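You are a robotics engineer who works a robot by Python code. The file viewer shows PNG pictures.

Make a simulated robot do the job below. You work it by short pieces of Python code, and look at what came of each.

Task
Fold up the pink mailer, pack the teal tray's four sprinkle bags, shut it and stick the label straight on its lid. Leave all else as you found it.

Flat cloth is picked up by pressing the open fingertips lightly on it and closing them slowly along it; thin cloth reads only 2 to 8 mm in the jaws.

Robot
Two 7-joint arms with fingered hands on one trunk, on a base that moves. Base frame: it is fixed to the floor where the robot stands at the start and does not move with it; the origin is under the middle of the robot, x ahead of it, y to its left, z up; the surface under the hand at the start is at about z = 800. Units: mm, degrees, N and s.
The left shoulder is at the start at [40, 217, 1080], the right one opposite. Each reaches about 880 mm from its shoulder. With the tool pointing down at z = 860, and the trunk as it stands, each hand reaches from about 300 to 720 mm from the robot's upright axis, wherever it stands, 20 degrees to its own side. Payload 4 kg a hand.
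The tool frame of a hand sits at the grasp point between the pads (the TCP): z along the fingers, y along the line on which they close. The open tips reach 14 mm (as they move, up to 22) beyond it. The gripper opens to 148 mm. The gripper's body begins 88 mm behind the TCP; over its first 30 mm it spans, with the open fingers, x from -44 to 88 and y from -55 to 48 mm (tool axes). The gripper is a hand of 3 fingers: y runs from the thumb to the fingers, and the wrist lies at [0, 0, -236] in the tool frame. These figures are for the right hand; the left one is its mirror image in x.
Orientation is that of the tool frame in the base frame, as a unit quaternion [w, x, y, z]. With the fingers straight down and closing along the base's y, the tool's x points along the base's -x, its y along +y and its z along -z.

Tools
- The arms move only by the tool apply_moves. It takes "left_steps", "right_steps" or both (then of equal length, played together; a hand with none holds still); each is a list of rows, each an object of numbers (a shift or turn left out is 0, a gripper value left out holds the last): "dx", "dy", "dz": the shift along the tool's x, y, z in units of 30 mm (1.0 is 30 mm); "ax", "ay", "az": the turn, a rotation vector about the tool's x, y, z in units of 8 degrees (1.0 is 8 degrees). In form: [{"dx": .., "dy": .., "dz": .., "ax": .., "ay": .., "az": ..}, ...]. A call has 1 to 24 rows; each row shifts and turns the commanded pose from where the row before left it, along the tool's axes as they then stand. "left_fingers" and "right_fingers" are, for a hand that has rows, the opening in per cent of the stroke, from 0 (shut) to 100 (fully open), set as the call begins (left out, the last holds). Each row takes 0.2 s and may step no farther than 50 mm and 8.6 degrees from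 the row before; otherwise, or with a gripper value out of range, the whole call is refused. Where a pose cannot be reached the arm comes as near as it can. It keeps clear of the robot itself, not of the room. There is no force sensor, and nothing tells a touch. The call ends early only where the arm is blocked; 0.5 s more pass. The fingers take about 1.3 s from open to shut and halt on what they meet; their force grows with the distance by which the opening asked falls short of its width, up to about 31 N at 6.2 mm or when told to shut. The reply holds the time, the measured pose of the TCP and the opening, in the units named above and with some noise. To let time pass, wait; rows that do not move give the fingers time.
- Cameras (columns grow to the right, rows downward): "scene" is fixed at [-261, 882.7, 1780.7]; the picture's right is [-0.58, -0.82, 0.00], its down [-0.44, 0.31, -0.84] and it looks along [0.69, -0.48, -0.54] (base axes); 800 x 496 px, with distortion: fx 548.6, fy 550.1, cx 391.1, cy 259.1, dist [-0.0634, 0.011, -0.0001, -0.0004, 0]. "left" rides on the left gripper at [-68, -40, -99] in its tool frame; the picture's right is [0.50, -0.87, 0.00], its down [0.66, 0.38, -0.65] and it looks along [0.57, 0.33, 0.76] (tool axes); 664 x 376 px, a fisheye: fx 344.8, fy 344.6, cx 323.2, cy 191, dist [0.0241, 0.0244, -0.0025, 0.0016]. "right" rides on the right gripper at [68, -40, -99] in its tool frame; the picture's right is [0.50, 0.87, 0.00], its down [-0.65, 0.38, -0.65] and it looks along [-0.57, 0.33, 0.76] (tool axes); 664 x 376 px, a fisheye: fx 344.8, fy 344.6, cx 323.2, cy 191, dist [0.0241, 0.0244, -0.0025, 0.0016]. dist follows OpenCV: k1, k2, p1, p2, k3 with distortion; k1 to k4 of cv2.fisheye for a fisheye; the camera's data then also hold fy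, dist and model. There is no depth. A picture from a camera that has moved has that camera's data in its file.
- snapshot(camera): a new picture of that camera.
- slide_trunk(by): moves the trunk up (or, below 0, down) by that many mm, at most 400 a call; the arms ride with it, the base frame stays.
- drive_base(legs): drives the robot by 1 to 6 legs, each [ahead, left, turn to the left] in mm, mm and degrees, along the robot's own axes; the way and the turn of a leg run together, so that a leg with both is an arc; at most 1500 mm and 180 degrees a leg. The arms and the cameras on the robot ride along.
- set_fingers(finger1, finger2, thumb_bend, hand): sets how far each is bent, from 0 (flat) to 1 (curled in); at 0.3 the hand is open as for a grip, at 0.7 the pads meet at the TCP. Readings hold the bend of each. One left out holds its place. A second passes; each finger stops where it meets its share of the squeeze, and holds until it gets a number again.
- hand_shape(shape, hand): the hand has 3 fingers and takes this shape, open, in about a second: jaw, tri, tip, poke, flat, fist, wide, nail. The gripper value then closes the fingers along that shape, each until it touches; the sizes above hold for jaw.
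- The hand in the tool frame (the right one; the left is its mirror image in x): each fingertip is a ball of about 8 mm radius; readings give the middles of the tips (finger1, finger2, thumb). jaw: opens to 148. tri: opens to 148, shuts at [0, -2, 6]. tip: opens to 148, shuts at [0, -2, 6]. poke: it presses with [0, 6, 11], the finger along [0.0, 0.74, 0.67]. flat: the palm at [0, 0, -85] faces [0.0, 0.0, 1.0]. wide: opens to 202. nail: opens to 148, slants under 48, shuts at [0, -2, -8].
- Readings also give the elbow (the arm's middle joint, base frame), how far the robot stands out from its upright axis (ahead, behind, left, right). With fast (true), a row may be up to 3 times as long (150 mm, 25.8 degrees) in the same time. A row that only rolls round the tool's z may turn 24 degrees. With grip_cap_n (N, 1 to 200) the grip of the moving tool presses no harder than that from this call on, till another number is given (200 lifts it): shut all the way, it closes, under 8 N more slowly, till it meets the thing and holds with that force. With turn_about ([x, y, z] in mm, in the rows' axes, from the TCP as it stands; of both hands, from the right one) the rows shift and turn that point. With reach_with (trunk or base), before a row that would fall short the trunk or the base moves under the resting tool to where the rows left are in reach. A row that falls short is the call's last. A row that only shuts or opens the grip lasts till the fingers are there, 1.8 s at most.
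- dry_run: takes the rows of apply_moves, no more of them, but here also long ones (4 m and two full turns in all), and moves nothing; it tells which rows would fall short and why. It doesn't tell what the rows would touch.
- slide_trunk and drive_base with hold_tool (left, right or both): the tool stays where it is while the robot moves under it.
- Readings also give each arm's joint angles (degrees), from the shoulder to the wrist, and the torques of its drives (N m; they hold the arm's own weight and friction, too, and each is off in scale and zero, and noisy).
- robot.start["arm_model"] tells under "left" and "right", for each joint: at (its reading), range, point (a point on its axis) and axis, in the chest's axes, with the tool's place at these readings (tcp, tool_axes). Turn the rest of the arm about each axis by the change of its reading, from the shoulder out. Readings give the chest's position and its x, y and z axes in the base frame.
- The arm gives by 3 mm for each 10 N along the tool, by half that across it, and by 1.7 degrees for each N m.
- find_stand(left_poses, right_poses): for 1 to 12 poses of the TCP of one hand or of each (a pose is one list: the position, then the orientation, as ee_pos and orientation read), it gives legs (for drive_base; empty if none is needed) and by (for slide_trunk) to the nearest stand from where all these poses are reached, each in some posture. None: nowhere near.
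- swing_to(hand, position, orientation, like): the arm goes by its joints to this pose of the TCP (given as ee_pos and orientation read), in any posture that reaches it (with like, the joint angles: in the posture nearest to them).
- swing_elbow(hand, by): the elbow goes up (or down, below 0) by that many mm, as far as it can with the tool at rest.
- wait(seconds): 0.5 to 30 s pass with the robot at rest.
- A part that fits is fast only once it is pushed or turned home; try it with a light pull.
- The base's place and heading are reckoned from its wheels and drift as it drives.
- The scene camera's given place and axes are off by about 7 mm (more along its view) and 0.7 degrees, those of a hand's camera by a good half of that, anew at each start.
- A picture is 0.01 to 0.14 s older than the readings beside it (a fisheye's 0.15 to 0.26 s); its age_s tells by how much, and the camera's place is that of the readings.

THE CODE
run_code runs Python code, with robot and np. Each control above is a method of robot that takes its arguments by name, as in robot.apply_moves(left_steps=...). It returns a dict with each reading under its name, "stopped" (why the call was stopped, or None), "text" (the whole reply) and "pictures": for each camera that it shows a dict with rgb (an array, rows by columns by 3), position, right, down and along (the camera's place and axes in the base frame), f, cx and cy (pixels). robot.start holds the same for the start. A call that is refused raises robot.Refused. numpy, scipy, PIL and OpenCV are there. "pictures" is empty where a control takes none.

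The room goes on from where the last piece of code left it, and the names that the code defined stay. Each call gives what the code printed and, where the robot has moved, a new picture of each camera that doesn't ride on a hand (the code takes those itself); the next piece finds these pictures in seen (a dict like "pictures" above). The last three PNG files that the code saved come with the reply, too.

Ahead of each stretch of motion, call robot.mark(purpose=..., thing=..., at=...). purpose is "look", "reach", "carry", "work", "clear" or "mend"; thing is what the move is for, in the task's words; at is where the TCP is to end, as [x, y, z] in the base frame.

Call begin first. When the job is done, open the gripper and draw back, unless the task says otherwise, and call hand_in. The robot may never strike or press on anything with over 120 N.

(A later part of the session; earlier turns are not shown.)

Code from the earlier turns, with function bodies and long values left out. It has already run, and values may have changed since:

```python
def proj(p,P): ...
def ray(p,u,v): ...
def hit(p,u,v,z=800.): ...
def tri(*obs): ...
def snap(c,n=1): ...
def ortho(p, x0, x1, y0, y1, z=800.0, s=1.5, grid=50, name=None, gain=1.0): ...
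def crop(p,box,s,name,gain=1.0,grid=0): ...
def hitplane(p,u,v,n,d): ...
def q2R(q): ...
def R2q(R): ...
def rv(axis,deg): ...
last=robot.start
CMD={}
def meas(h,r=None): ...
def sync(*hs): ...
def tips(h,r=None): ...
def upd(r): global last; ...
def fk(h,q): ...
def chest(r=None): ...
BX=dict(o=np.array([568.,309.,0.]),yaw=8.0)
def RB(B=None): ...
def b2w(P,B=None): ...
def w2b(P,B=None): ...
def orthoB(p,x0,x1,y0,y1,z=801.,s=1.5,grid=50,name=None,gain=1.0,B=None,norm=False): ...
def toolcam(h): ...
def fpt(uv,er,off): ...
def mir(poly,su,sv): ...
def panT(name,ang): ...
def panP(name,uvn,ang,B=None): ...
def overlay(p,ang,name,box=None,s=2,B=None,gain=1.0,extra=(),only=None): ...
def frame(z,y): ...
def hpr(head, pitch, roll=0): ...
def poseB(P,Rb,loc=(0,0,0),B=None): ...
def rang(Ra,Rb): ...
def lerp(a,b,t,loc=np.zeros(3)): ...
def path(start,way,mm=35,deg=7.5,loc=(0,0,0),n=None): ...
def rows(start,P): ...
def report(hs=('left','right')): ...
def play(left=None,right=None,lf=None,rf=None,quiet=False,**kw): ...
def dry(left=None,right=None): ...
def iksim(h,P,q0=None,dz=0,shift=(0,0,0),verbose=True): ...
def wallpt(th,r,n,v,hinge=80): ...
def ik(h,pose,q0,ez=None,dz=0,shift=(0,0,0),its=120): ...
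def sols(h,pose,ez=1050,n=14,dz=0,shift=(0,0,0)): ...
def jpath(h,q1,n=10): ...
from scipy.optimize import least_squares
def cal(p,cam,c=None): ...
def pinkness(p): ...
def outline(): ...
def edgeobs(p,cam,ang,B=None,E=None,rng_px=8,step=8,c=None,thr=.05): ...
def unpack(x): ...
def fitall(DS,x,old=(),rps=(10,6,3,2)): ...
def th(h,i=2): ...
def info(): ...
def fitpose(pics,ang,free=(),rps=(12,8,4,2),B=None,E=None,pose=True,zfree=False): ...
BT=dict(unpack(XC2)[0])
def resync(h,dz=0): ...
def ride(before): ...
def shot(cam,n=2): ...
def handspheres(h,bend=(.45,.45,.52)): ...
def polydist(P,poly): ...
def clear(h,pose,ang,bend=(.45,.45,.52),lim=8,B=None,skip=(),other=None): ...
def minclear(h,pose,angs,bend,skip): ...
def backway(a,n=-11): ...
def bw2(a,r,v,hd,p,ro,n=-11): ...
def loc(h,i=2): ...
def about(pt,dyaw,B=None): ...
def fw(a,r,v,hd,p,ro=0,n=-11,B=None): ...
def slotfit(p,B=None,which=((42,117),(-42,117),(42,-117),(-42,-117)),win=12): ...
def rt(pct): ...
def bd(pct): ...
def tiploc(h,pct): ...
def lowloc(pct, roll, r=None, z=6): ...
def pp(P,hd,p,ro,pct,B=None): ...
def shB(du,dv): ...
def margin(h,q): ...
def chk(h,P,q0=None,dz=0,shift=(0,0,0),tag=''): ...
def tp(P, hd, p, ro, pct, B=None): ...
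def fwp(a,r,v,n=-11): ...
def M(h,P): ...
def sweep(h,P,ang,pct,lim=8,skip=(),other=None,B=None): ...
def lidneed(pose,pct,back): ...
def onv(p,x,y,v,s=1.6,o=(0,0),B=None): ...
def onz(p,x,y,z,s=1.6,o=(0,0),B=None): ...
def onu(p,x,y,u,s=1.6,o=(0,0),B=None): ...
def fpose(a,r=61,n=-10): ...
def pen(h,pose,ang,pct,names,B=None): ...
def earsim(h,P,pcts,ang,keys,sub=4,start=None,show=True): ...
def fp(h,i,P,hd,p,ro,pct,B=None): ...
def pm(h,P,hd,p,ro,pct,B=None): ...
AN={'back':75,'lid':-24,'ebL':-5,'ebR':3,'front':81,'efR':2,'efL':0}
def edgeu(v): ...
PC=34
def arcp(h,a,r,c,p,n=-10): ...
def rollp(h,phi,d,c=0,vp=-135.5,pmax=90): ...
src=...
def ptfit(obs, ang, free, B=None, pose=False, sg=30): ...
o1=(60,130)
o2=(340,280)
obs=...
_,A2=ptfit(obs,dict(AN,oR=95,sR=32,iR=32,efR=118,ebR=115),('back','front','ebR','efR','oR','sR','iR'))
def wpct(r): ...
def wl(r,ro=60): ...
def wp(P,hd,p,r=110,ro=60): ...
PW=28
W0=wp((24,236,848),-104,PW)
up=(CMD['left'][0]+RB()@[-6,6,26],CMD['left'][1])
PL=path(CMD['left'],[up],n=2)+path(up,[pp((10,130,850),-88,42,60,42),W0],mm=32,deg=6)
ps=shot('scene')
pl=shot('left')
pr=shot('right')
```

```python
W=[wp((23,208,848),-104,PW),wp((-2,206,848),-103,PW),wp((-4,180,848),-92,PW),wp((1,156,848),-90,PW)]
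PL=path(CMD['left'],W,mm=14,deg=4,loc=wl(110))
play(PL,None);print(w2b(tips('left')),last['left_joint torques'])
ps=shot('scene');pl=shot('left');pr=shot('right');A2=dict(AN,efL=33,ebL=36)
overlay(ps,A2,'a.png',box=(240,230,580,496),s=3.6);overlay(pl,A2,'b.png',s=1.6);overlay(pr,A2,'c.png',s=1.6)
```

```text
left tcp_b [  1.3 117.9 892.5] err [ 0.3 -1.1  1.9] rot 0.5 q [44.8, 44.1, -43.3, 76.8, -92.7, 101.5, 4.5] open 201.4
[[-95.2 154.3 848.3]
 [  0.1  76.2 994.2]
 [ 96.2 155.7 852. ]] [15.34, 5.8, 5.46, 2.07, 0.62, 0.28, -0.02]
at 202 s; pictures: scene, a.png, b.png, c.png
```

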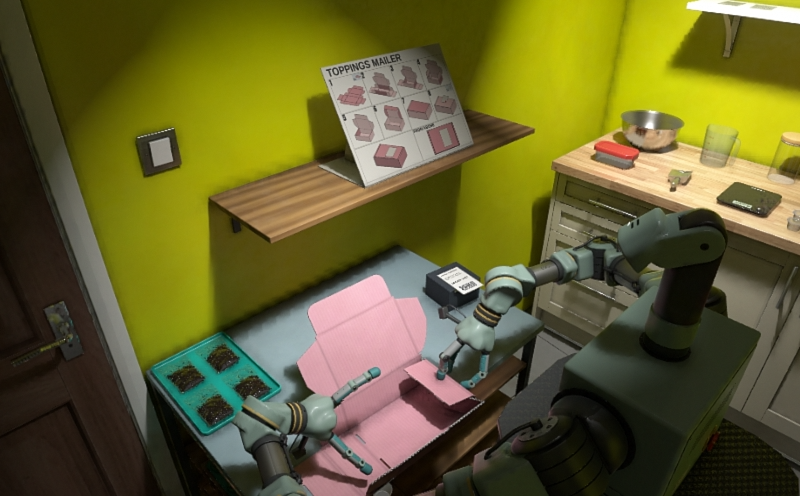

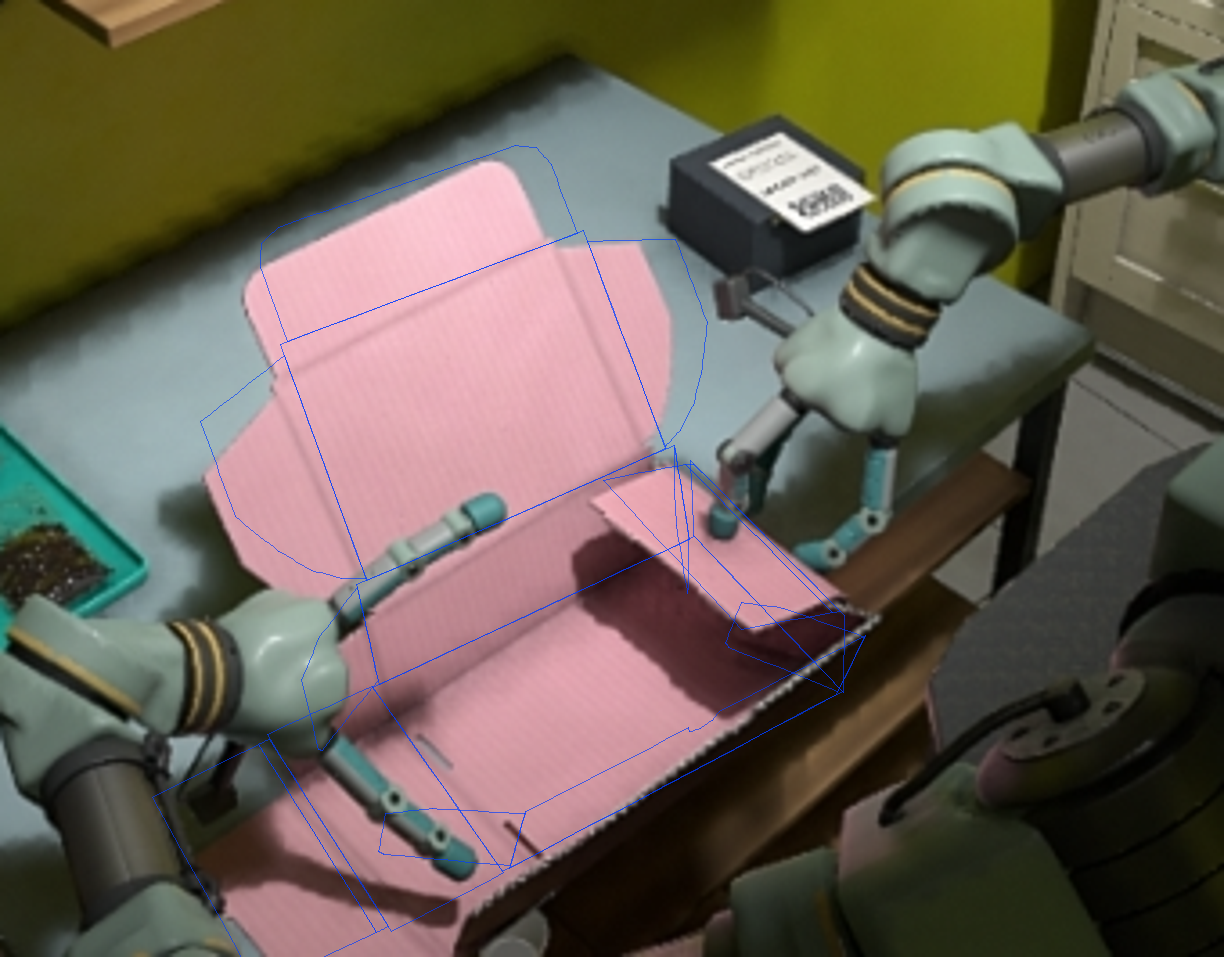

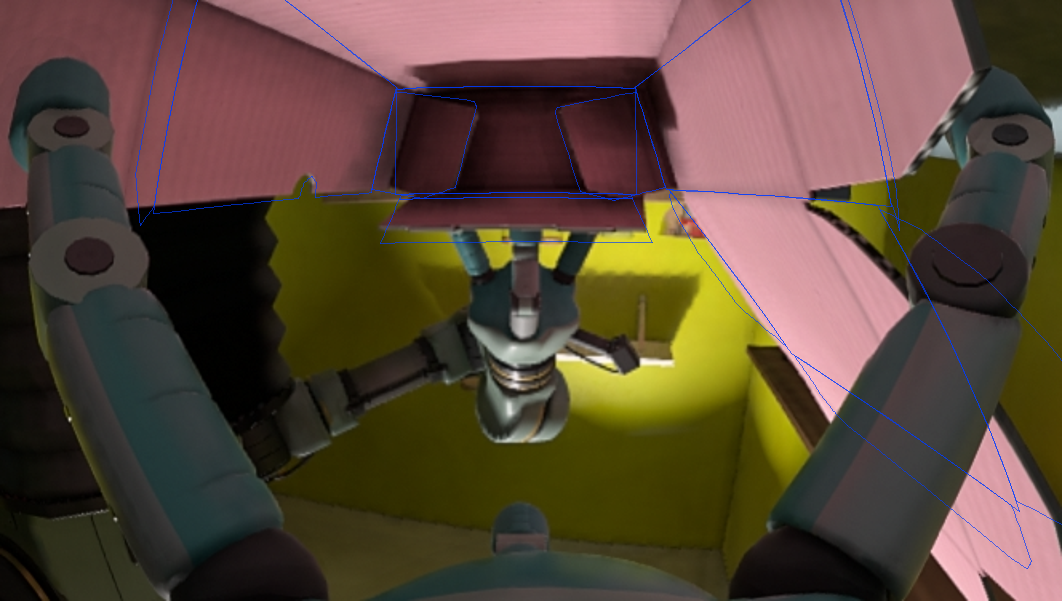

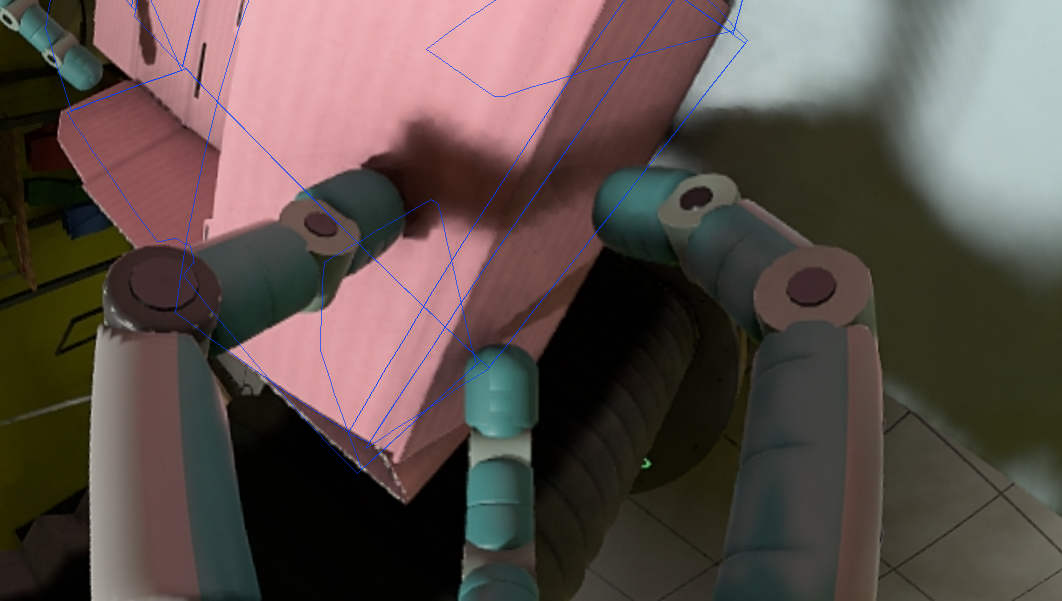

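```python
o3=(240,230)
obs=[(ps,'floor',(58,117.5),(418,735),3.6,o3),(ps,'floor',(26,117.5),(452,767),3.6,o3),(ps,'floor',(-26,117.5),(507,822),3.6,o3),(ps,'front',(-153.5,-120),(880,621),3.6,o3),(ps,'iR',(74,-274),(588,502),3.6,o3),(ps,'iR',(-74,-274),(752,633),3.6,o3),
(ps,'lid',(308.5,-113),(547,240),3.6,o3),(ps,'lid',(308.5,113),(273,380),3.6,o3),(pr,'front',(-153.5,-120),(405,502),1.6,(0,0)),(pl,'back',(152.5,116),(807,201),1.6,(0,0)),(pl,'back',(152.5,-116),(677,192),1.6,(0,0))]
B2,A2=ptfit(obs,AN,('back','front','lid','sR'),B=about((2,-94),8),pose=True,sg=5)
BX.update(B2);AN.update(A2);print('BT',w2b(BX['o'],BT),BX['yaw']-BT['yaw'],'edge',[(v,round(edgeu(v))) for v in(-124,-94,0,124,260)])
print(w2b(tips('right')),w2b(tips('left')))
overlay(ps,AN,'a.png',box=(240,230,580,496),s=3.6);overlay(pl,AN,'b.png',s=1.6);overlay(pr,AN,'c.png',s=1.6)
```

```text
[ 4.2 -4.7  0.7] {'back': 75.1, 'front': 71.9, 'lid': -25.3, 'sR': 69.6} [[-0.3, 0.4], [-0.8, 0.5], [-0.9, 0.3], [0.9, -1.3], [2.1, -0.2], [2.8, 0.4], [1.1, -0.4], [-1.1, 0.9], [-0.4, 0.1], [0.2, 2.2], [1.0, -0.1]]
BT [-156.1   58.9    0. ] -3.276987065652028 edge [(-124, -2), (-94, -4), (0, -9), (124, -17), (260, -24)]
[[  21.  -135.7  862.6]
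 [ -35.3 -127.6  863. ]
 [  -1.2  -89.8  888.6]] [[-61.8 170.9 848.3]
 [ 20.6  79.3 994.2]
 [127.6 143.4 852. ]]
at 202 s; pictures: a.png, b.png, c.png
```

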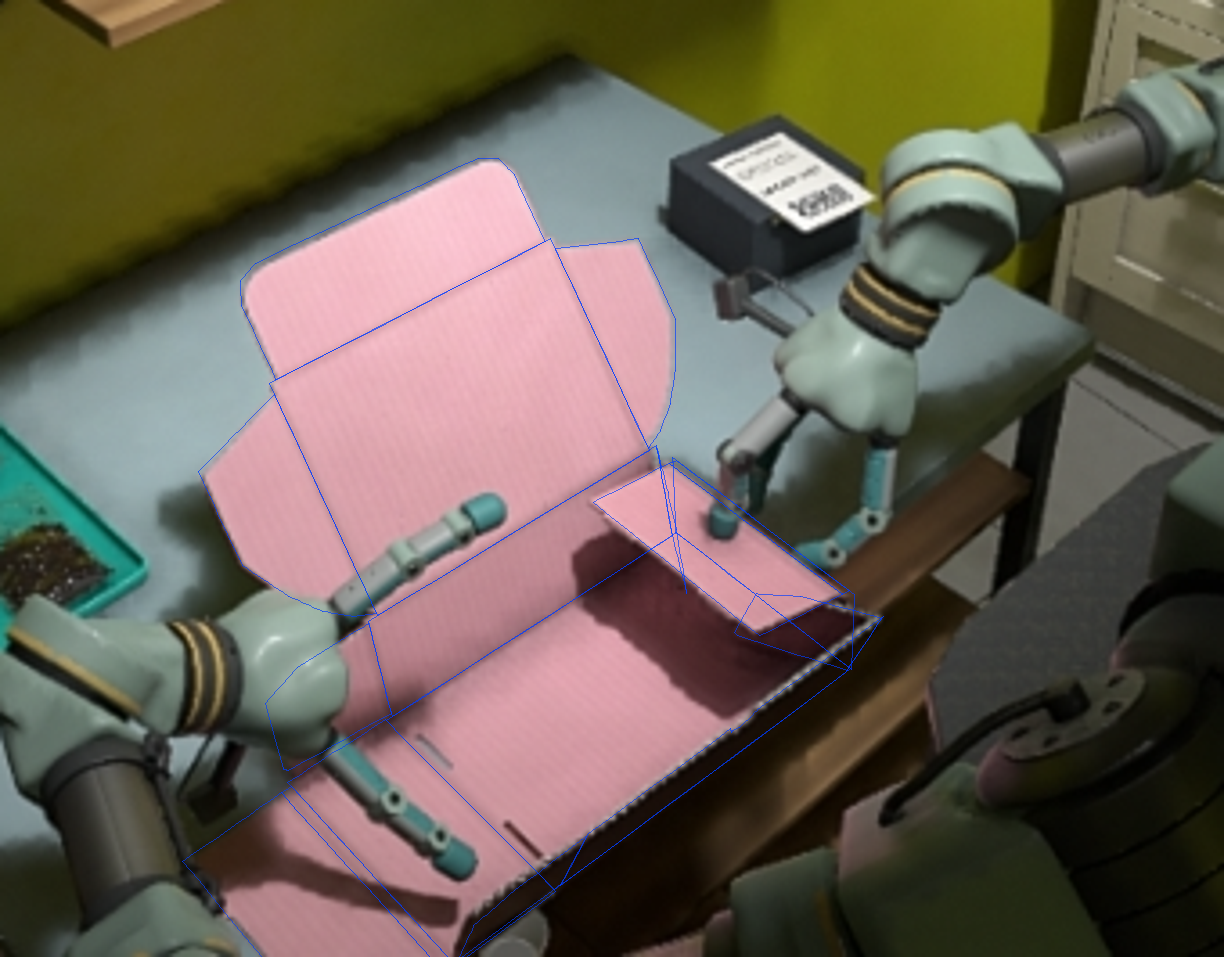

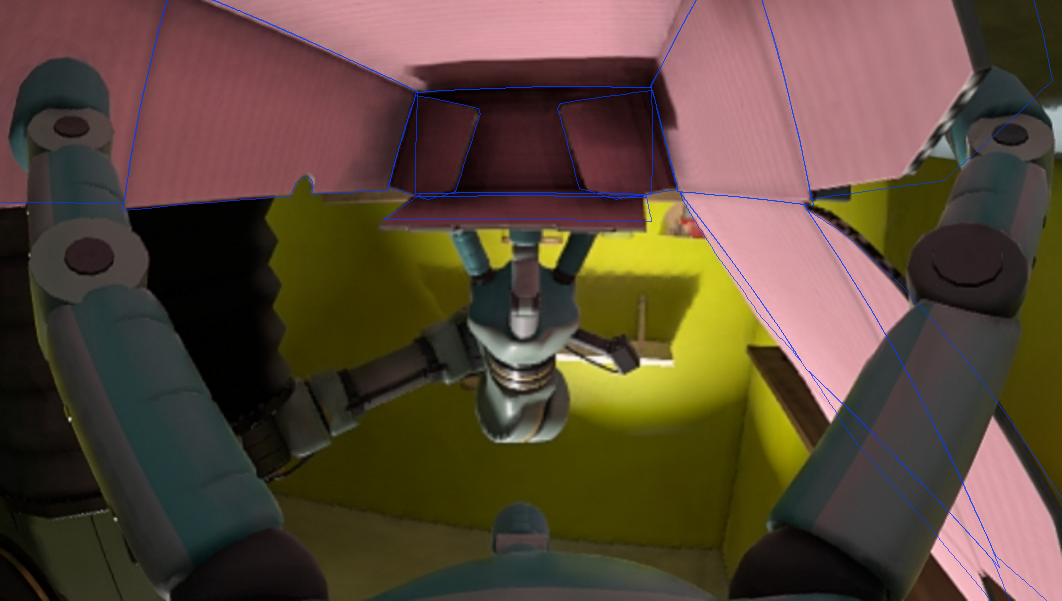

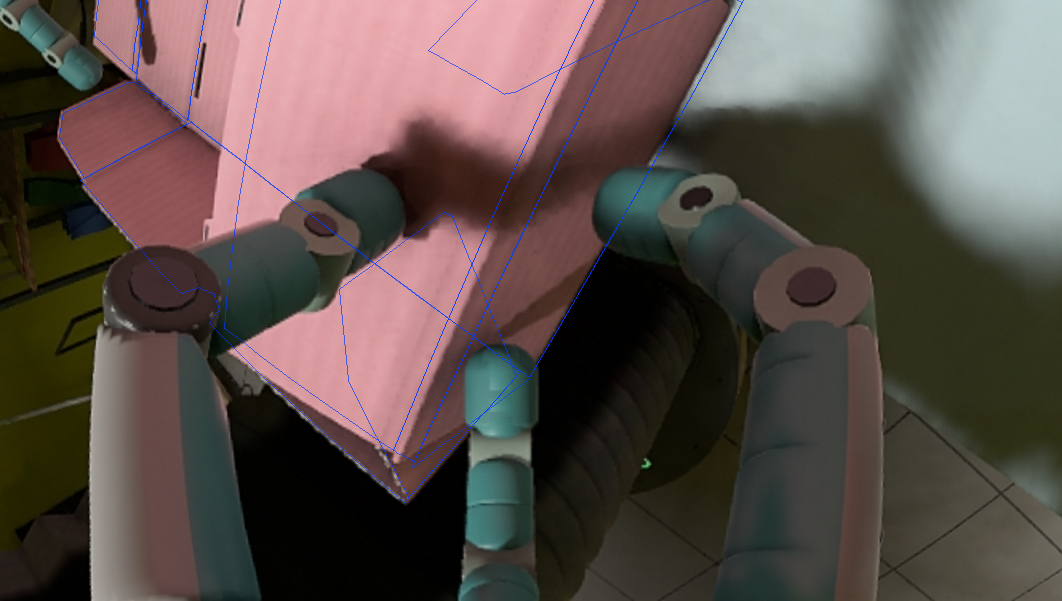

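```python
PL=path(CMD['left'],[(CMD['left'][0]+RB()@[14,25,0],CMD['left'][1]),(CMD['left'][0]+RB()@[16,85,0],CMD['left'][1])],mm=22)
sweep('left',PL,dict(AN,ebL=0),wpct(110),lim=6)
TL_=tiploc('right',PC)[2];p0,R0=CMD['right'];t0=p0+R0@TL_
R1=rv([0,0,1],13)@R0;t1=t0+RB(BT)@[52,0,-0.5]
PR=path(CMD['right'],[(t1-R1@TL_,R1)],n=8,loc=TL_)
robot.mark(purpose='mend',thing='pink mailer',at=[float(x) for x in PR[-1][0]])
play(PL,PR);print(w2b(tips('right')),last['right_joint torques'])
ps=shot('scene');pl=shot('left');pr=shot('right')
crop(ps,(240,230,580,496),3.6,'a.png');crop(pl,(0,0,664,376),1.6,'b.png');crop(pr,(0,0,664,376),1.6,'c.png')
```

```text
left 5 {}
left tcp_b [ 42.6 206.4 891. ] err [-1.3 -0.1  0.4] rot 0.6 q [52.3, 46.8, -50.1, 58.8, -93.2, 114.5, -15.6] open 201.4
right tcp_b [  51.9 -118.   876.3] err [ 0.6 -1.7  3.5] rot 0.4 q [73.2, 36.0, -84.9, 97.2, -105.5, 70.1, -55.8] open 50.9
[[  81.6 -126.2  862.6]
 [  24.9 -131.1  863.1]
 [  49.5  -86.4  888.5]] [18.63, 1.63, 4.64, 0.85, -0.49, -0.14, 0.15]
at 205 s; pictures: scene, a.png, b.png, c.png
```

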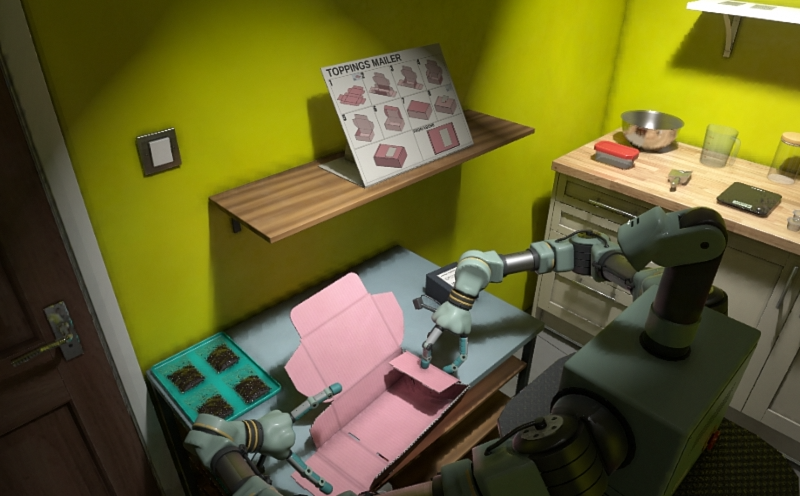

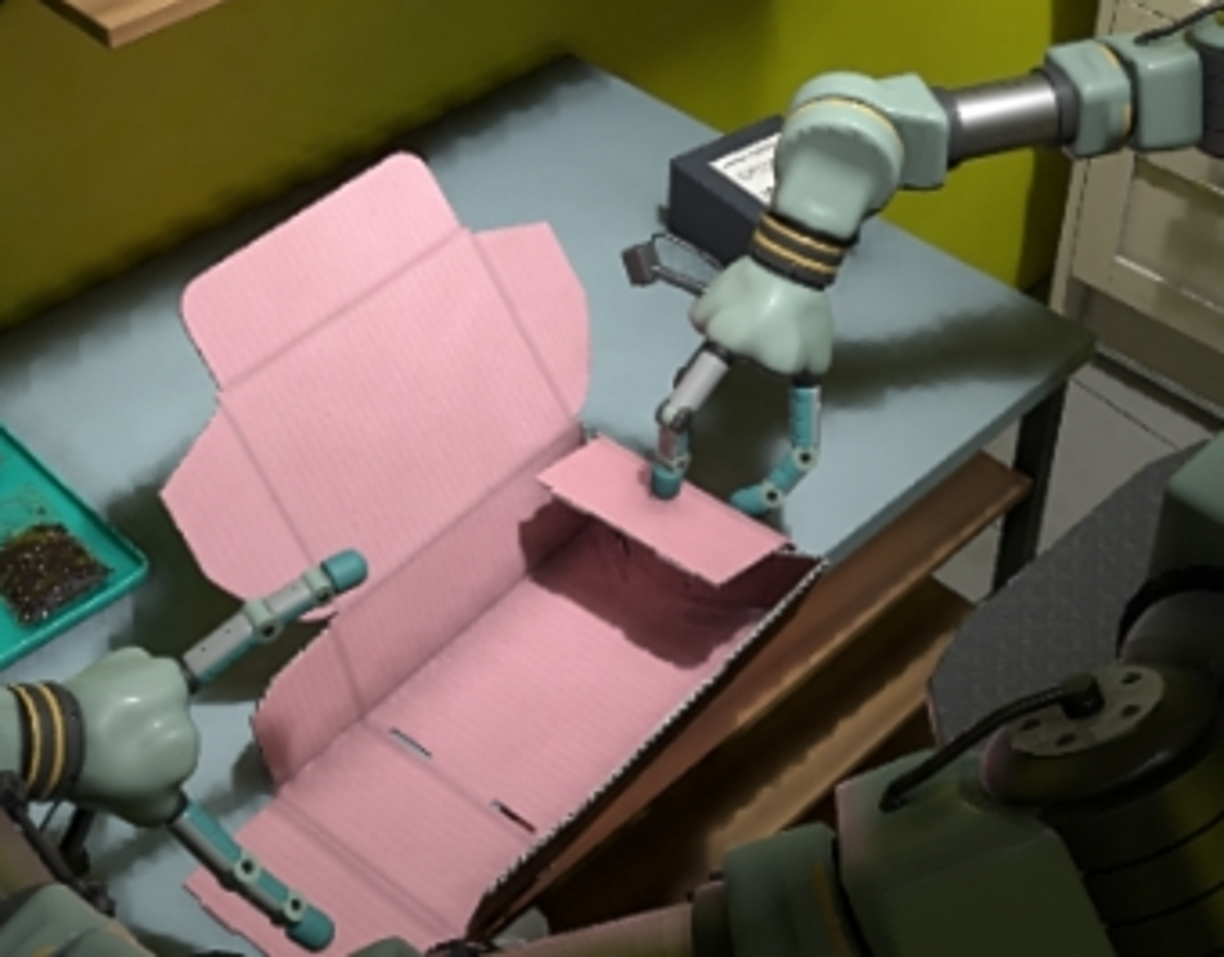

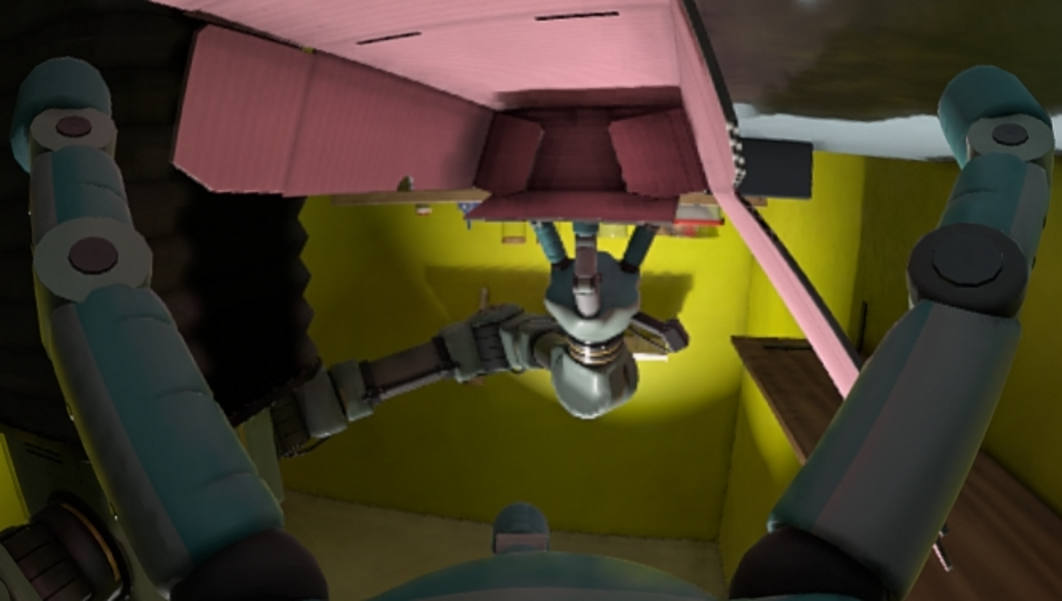

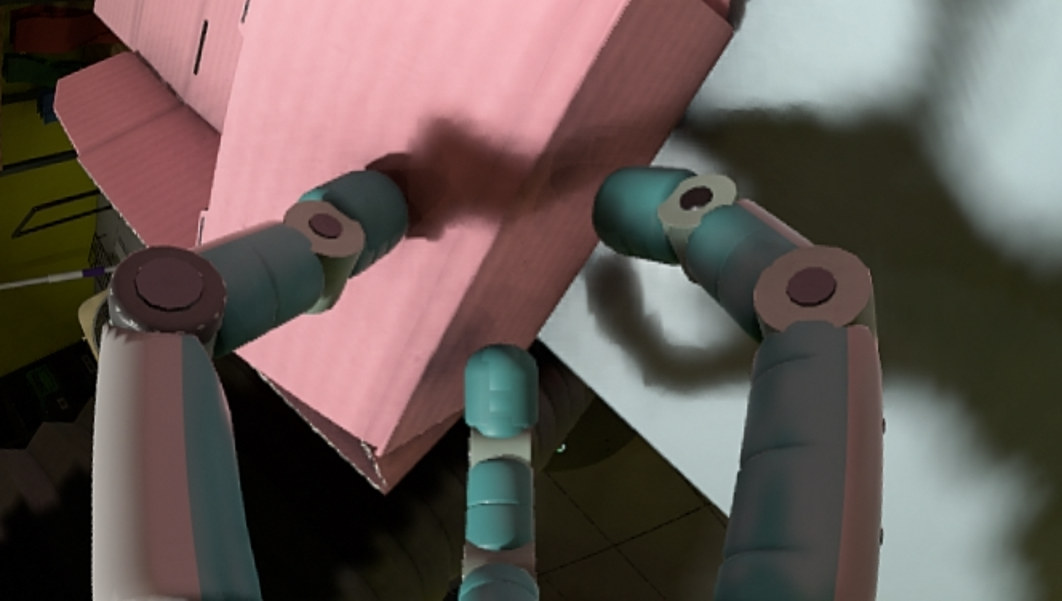

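```python
obs=[(ps,'floor',(58,117.5),(390,730),3.6,o3),(ps,'floor',(26,117.5),(431,756),3.6,o3),(ps,'floor',(-26,117.5),(494,802),3.6,o3),(ps,'floor',(-58,117.5),(533,830),3.6,o3),(ps,'front',(-153.5,-120),(826,562),3.6,o3),(ps,'iR',(74,-274),(538,477),3.6,o3),(ps,'iR',(-74,-274),(718,585),3.6,o3),
(ps,'lid',(308.5,-113),(468,228),3.6,o3),(ps,'lid',(308.5,113),(219,395),3.6,o3),(ps,'iL',(74,274),(184,884),3.6,o3),(pr,'front',(-153.5,-120),(385,492),1.6,(0,0)),(pr,'iR',(-77,-205),(377,455),1.6,(0,0)),(pl,'front',(-153.5,120),(283,193),1.6,(0,0)),
(pl,'floor',(58,117.5),(618,13),1.6,(0,0)),(pl,'floor',(26,117.5),(536,19),1.6,(0,0)),(pl,'floor',(-26,117.5),(421,33),1.6,(0,0)),(pl,'floor',(-58,117.5),(357,43),1.6,(0,0)),(pl,'ebL',(135,196),(735,128),1.6,(0,0)),(pl,'efL',(-135,196),(172,162),1.6,(0,0)),(pl,'back',(152.5,116),(735,192),1.6,(0,0)),
(pl,'ebR',(85,-196),(610,123),1.6,(0,0)),(pl,'efR',(-85,-196),(545,125),1.6,(0,0))]
B0=about((0,100),12)
B2,A2=ptfit(obs,AN,('back','front','lid','oR','sR','ebL','efL','ebR','efR'),B=B0,pose=True,sg=15)
BX.update(B2);AN.update(A2);print('BT',w2b(BX['o'],BT),BX['yaw']-BT['yaw'],'edge',[(v,round(edgeu(v))) for v in(-124,-94,0,124,260)])
print(w2b(tips('right')),w2b(tips('left')))
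overlay(ps,AN,'a.png',box=(240,230,580,496),s=3.6);overlay(pl,AN,'b.png',s=1.6);overlay(pr,AN,'c.png',s=1.6)
```

```text
[10.4 -3.2 -2.7] {'back': 73.3, 'front': 73.7, 'lid': -21.5, 'oR': 93.9, 'sR': 69.8, 'ebL': 1.6, 'efL': 5.0, 'ebR': 130.5, 'efR': 126.9} [[1.0, 0.6], [0.1, 1.0], [0.5, 0.9], [1.1, 1.2], [1.7, -1.7], [1.3, -0.0], [3.0, 0.2], [0.1, -0.9], [-0.6, -0.1], [0.0, -0.0], [-0.6, 2.2], [0.5, -1.3], [0.6, 3.6], [1.4, -1.4], [1.9, -1.8], [-0.4, -1.7], [0.3, -1.3], [-0.7, -2.8], [-0.4, 1.2], [0.3, 0.9], [-0.1, -0.0], [-0.1, 0.3]]
BT [-124.4   58.3    0. ] 5.995930391718259 edge [(-124, -54), (-94, -51), (0, -41), (124, -28), (260, -14)]
[[  28.8 -133.8  862.6]
 [ -27.9 -129.5  863.1]
 [   3.5  -89.4  888.5]] [[-36.5 265.5 847.1]
 [ 29.7 160.6 992.4]
 [146.  207.5 850.8]]
at 205 s; pictures: a.png, b.png, c.png
```

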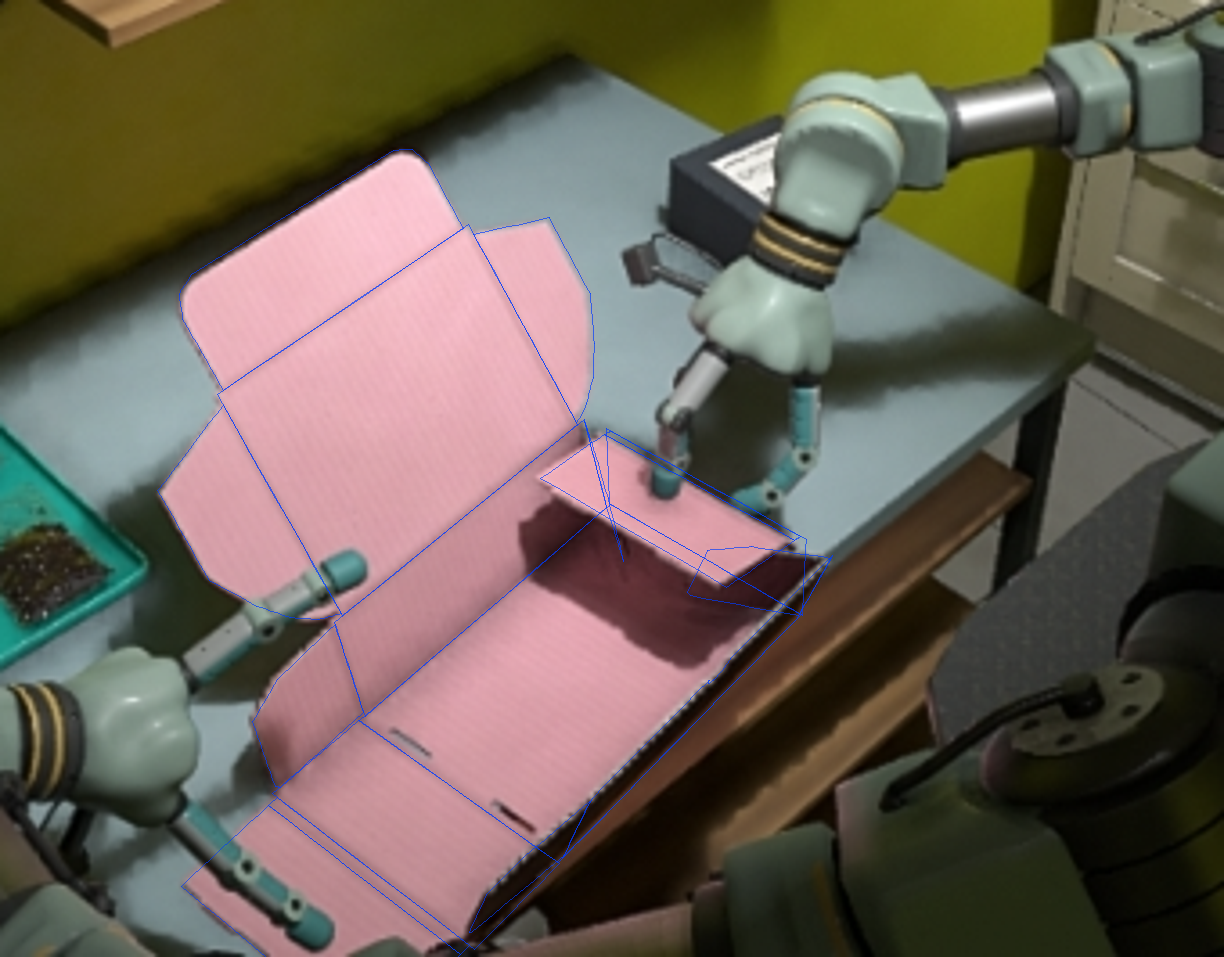

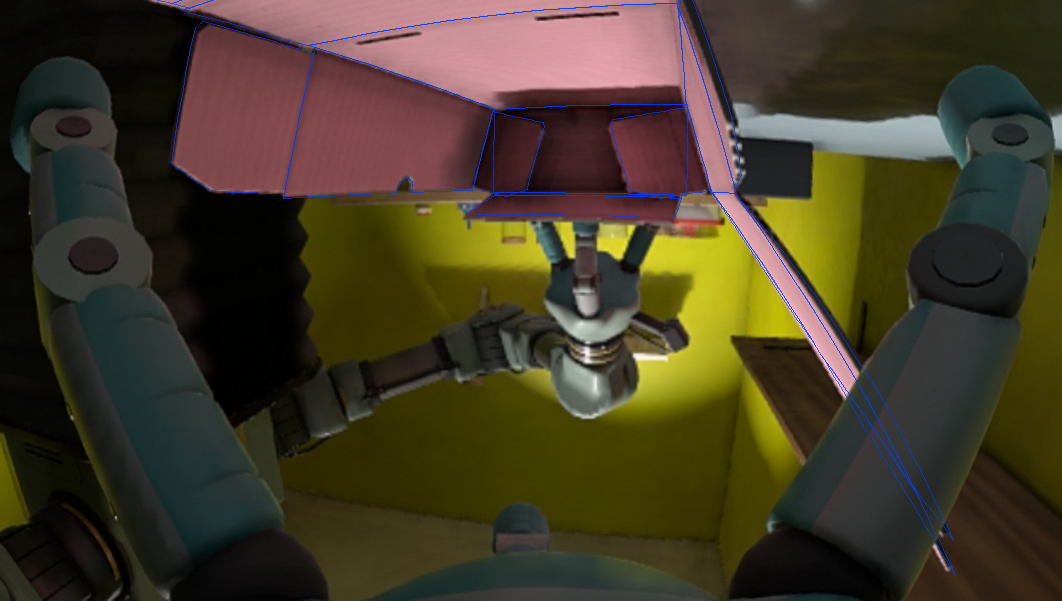

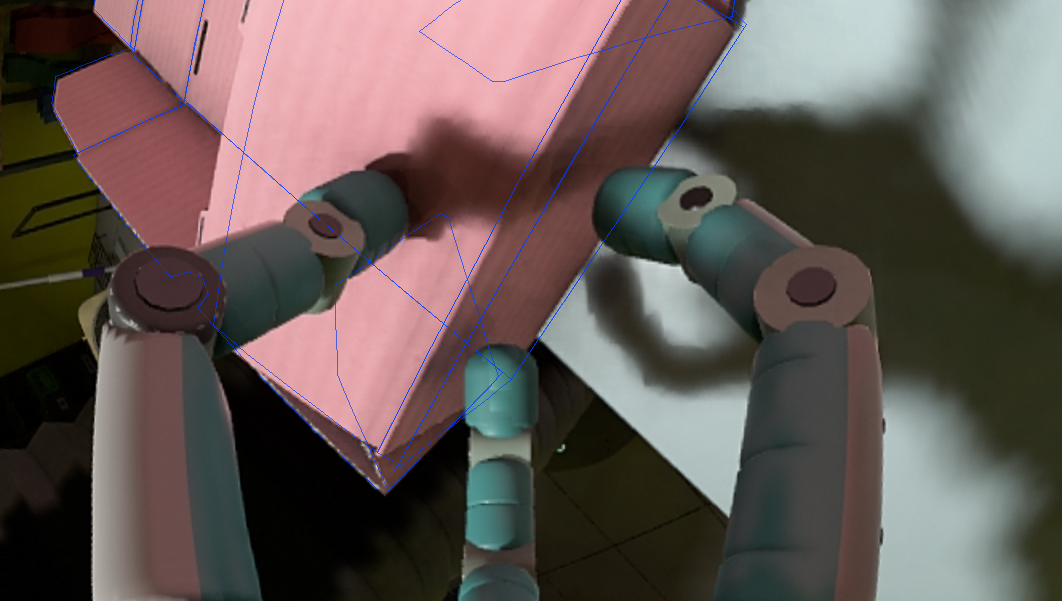

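```python
Wa=[wp((2,232,824),-90,PW),wp((2,204,821),-90,PW)]
PLa=path(CMD['left'],Wa,mm=20,deg=5,loc=wl(110))
sweep('left',PLa,AN,wpct(110),lim=10);chk('left',PLa)
robot.mark(purpose='reach',thing='pink mailer front and back walls',at=[float(x) for x in wp((1,138,846),-90,PW)[0]])
play(PLa,None);print(w2b(tips('left')))
pl=shot('left');overlay(pl,AN,'b.png',s=1.6)
```

```text
left 5 {'f12~efL': (5, 4), 'f1T~efL': (7, 4), 'th2~ebL': (3, 4), 'thT~ebL': (6, 4)}
 left n 5 worst 0.0 marg 56 qend [ 32.  56. -42.  88. -78.  75.  17.] elb [-256.  475. 1015.] minelbz 1015
left tcp_b [  0.6 166.5 863.5] err [-1.4 -0.5 -0.1] rot 0.4 q [25.4, 52.5, -30.1, 89.8, -87.1, 81.0, 19.0] open 201.4
[[-95.8 203.1 819.3]
 [ -0.7 124.8 965.3]
 [ 95.7 203.9 823. ]]
at 206 s; pictures: scene, b.png
```

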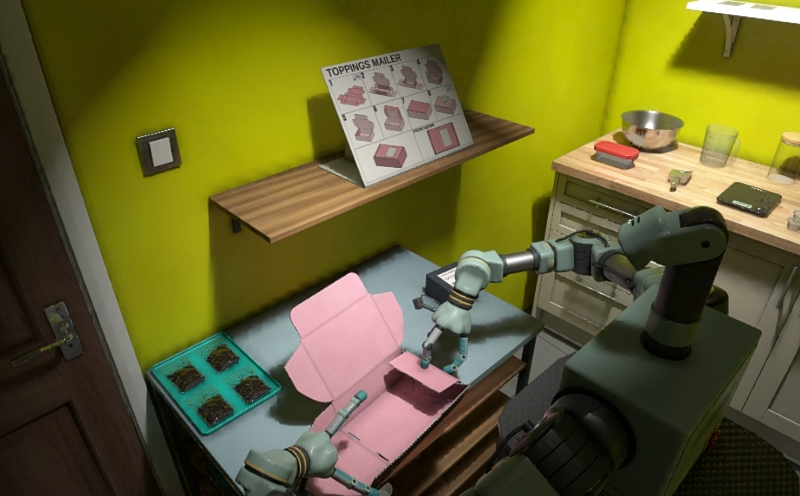

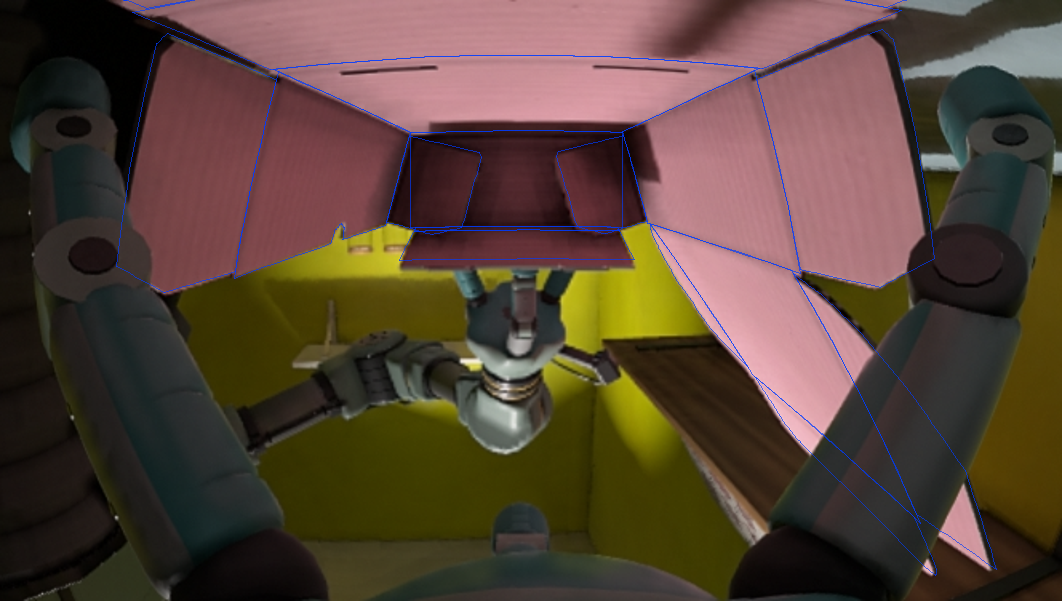

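```python
Wb=[wp((2.5,190,823),-90,PW),wp((2.5,172,843),-90,PW),wp((2.5,146,846),-90,PW)]
PLb=path(CMD['left'],Wb,mm=11,loc=wl(110))
o=earsim('left',PLb,[wpct(110)]*len(PLb),AN,('efL','ebL'),start=CMD['left'],show=False);print([(a['efL'],a['ebL']) for a in o])
play(PLb,None);print(w2b(tips('left')),last['left_joint torques'])
ps=shot('scene');pl=shot('left');pr=shot('right');A2=o[-1]
overlay(ps,A2,'a.png',box=(240,230,580,496),s=3.6);overlay(pl,A2,'b.png',s=1.6);overlay(pr,A2,'c.png',s=1.6)
```

```text
[(np.float64(8.031588823768606), np.float64(6.574197201170349)), (np.float64(16.031588823768608), np.float64(15.57419720117035)), (np.float64(23.031588823768608), np.float64(20.57419720117035)), (np.float64(27.031588823768608), np.float64(24.57419720117035)), (np.float64(31.031588823768608), np.float64(28.57419720117035)), (np.float64(38.03158882376861), np.float64(34.57419720117035)), (np.float64(45.03158882376861), np.float64(42.57419720117035))]
left tcp_b [  1.  111.1 889.6] err [-1.5  2.1  1. ] rot 0.7 q [29.1, 49.2, -32.1, 97.4, -92.1, 76.5, 32.4] open 199.3
[[-93.6 145.7 846.5]
 [ -0.5  68.7 991.1]
 [ 95.1 149.1 849.3]] [11.6, 6.26, 5.3, 3.33, 0.87, -0.04, 0.03]
at 208 s; pictures: scene, a.png, b.png, c.png
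```

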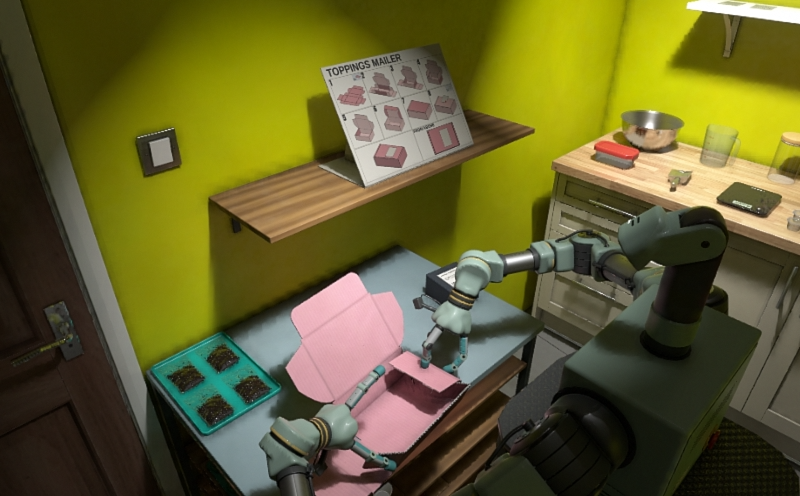

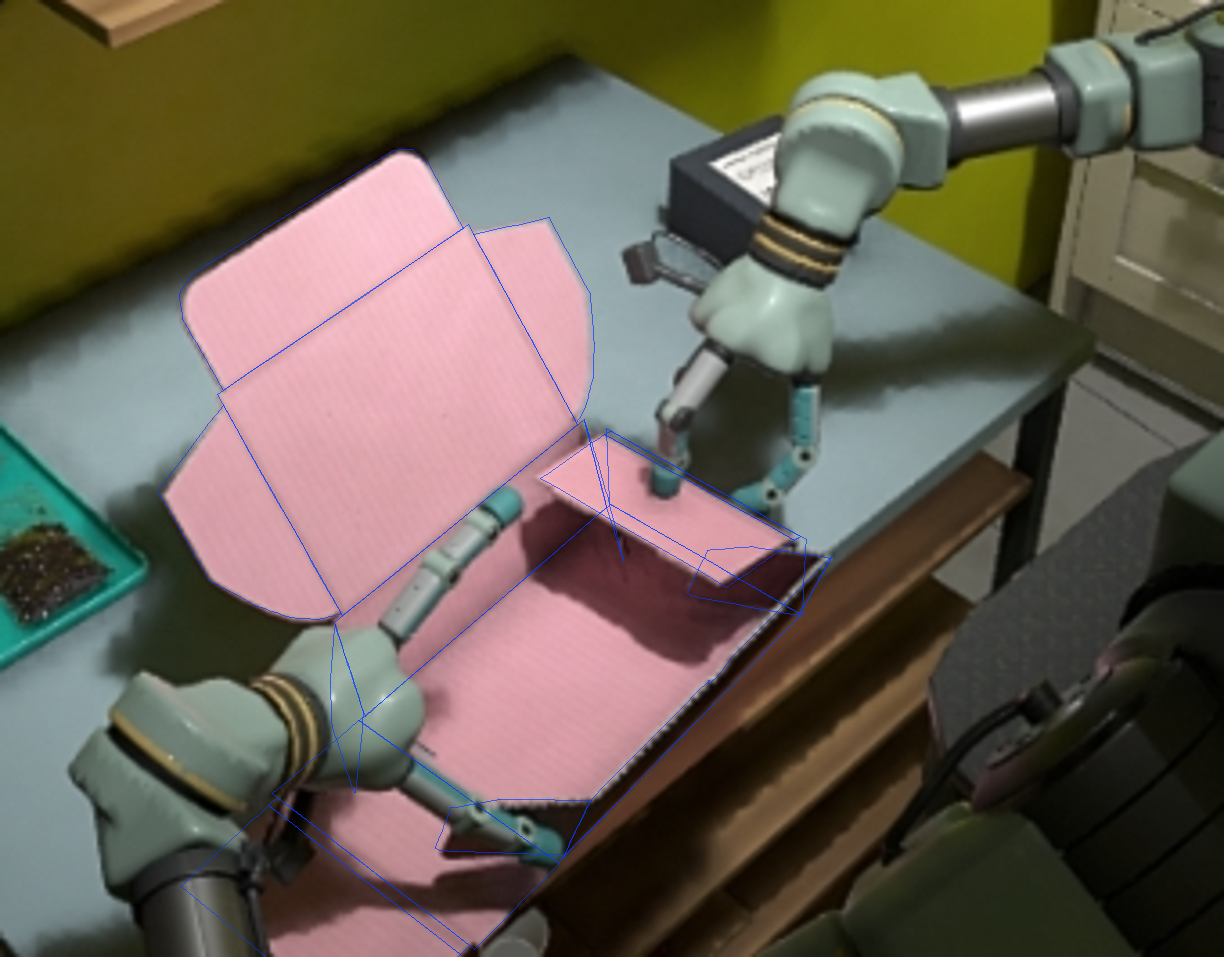

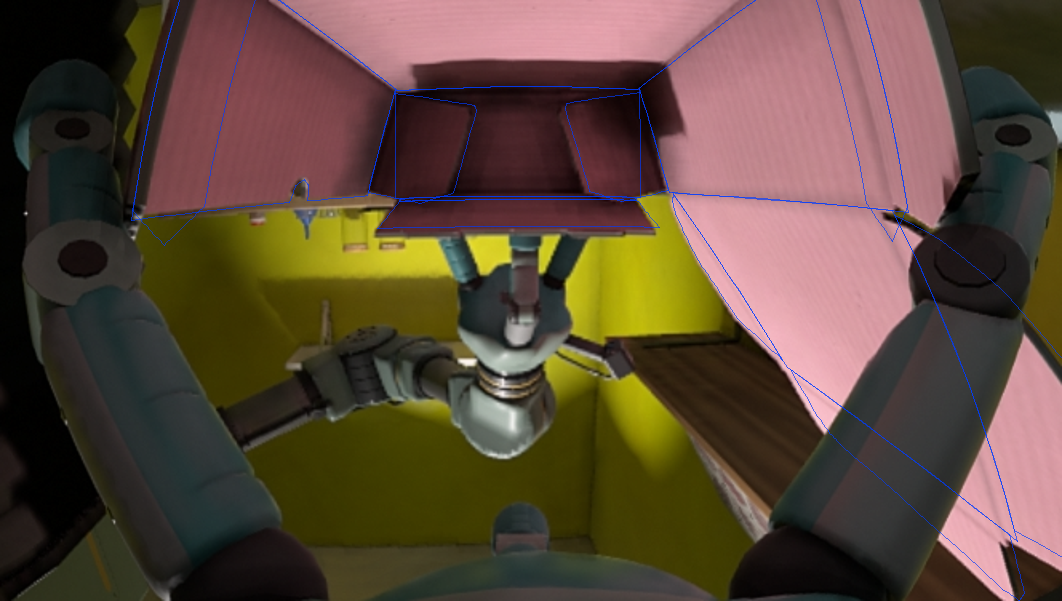

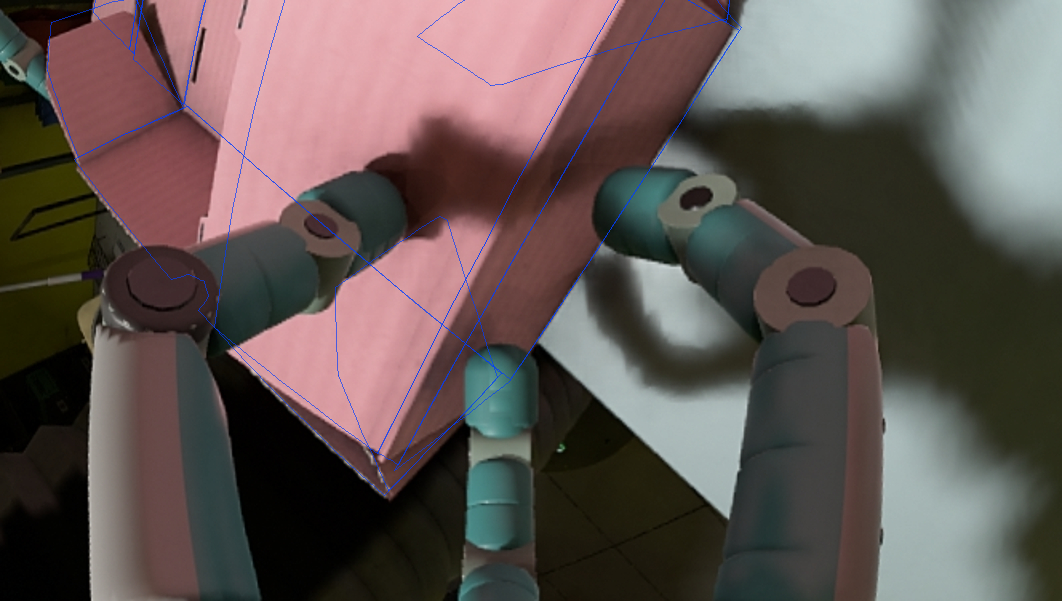

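```python
robot.mark(purpose='work',thing='pink mailer front and back walls',at=[float(x) for x in CMD['left'][0]])
def mv(h,d,n=2): return path(CMD[h],[(CMD[h][0]+RB()@np.array(d,float),CMD[h][1])],n=n)
play(mv('left',[1,-2,0],3),None,lf=92,grip_cap_n=200);print(w2b(tips('left')),last['left_bend'],last['left_fingertips'])
pl=shot('left');overlay(pl,A2,'b.png',s=1.6)
```

```text
left tcp_b [  1.6 108.7 889.4] err [-1.9  1.7  0.8] rot 0.8 q [29.3, 49.1, -32.3, 97.4, -92.3, 76.6, 32.5] open 184.9
[[-85.4 138.2 846.6]
 [  0.4  65.7 972.6]
 [ 88.4 138.3 850. ]] [0.14, 0.21, 0.08] [[-87.7, 50.4, -5.9], [81.0, 47.0, -1.8], [0.1, -99.6, -6.9]]
at 210 s; pictures: scene, b.png
```

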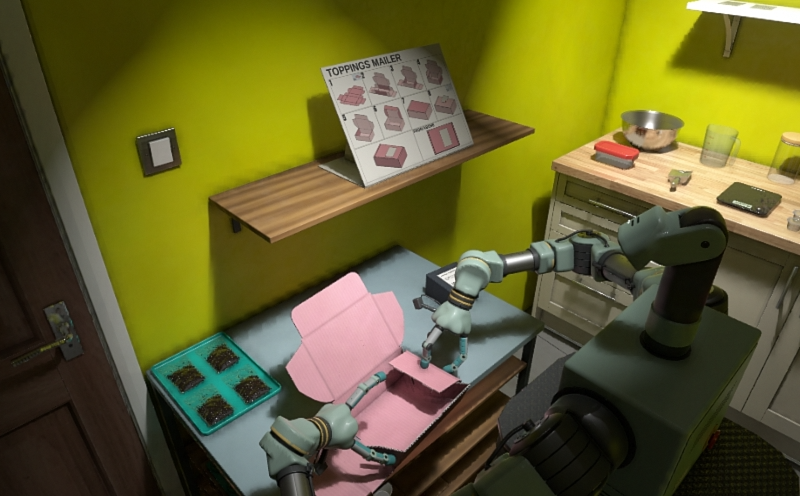

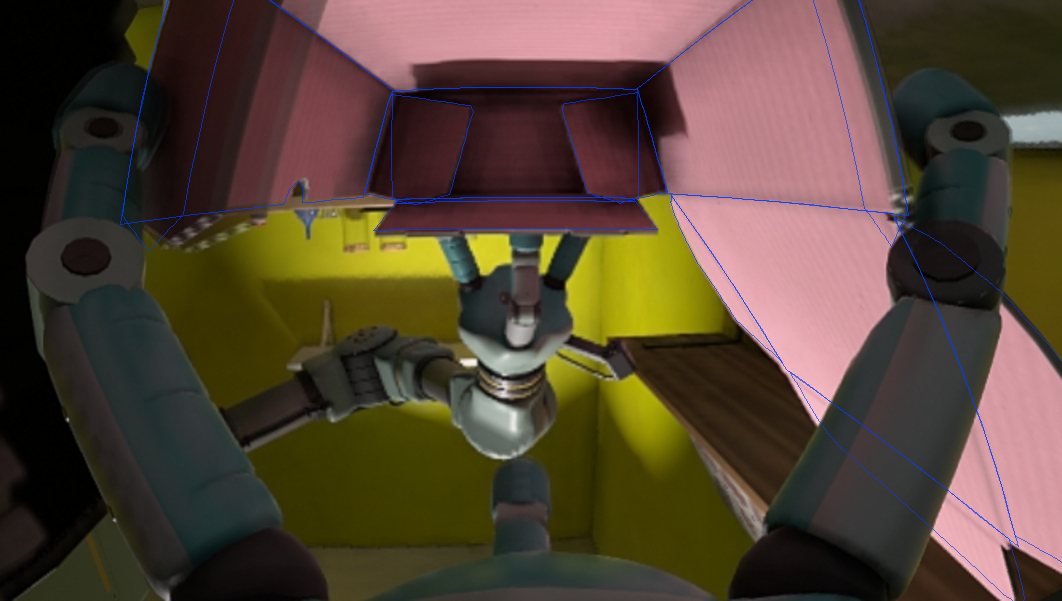

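```python
play(mv('left',[0,6,0],3),None,lf=84);upd(robot.wait(seconds=.5));print(w2b(tips('left')),last['left_bend'],last['left_opening'])
ps=shot('scene');pl=shot('left');pr=shot('right');A2=dict(AN,efL=60,ebL=55)
overlay(ps,A2,'a.png',box=(240,230,580,496),s=3.6);overlay(pl,A2,'b.png',s=1.6);overlay(pr,A2,'c.png',s=1.6)
```

```text
left tcp_b [  3.6 114.8 889.2] err [0.1 1.8 0.6] rot 0.6 q [29.3, 49.3, -32.2, 96.5, -91.6, 77.2, 31.1] open 178.6
[[-75.9 137.3 848.2]
 [  3.7  73.2 966.1]
 [ 87.1 140.8 849.2]] [0.22, 0.26, 0.14] 176.0
at 213 s; pictures: scene, a.png, b.png, c.png
```

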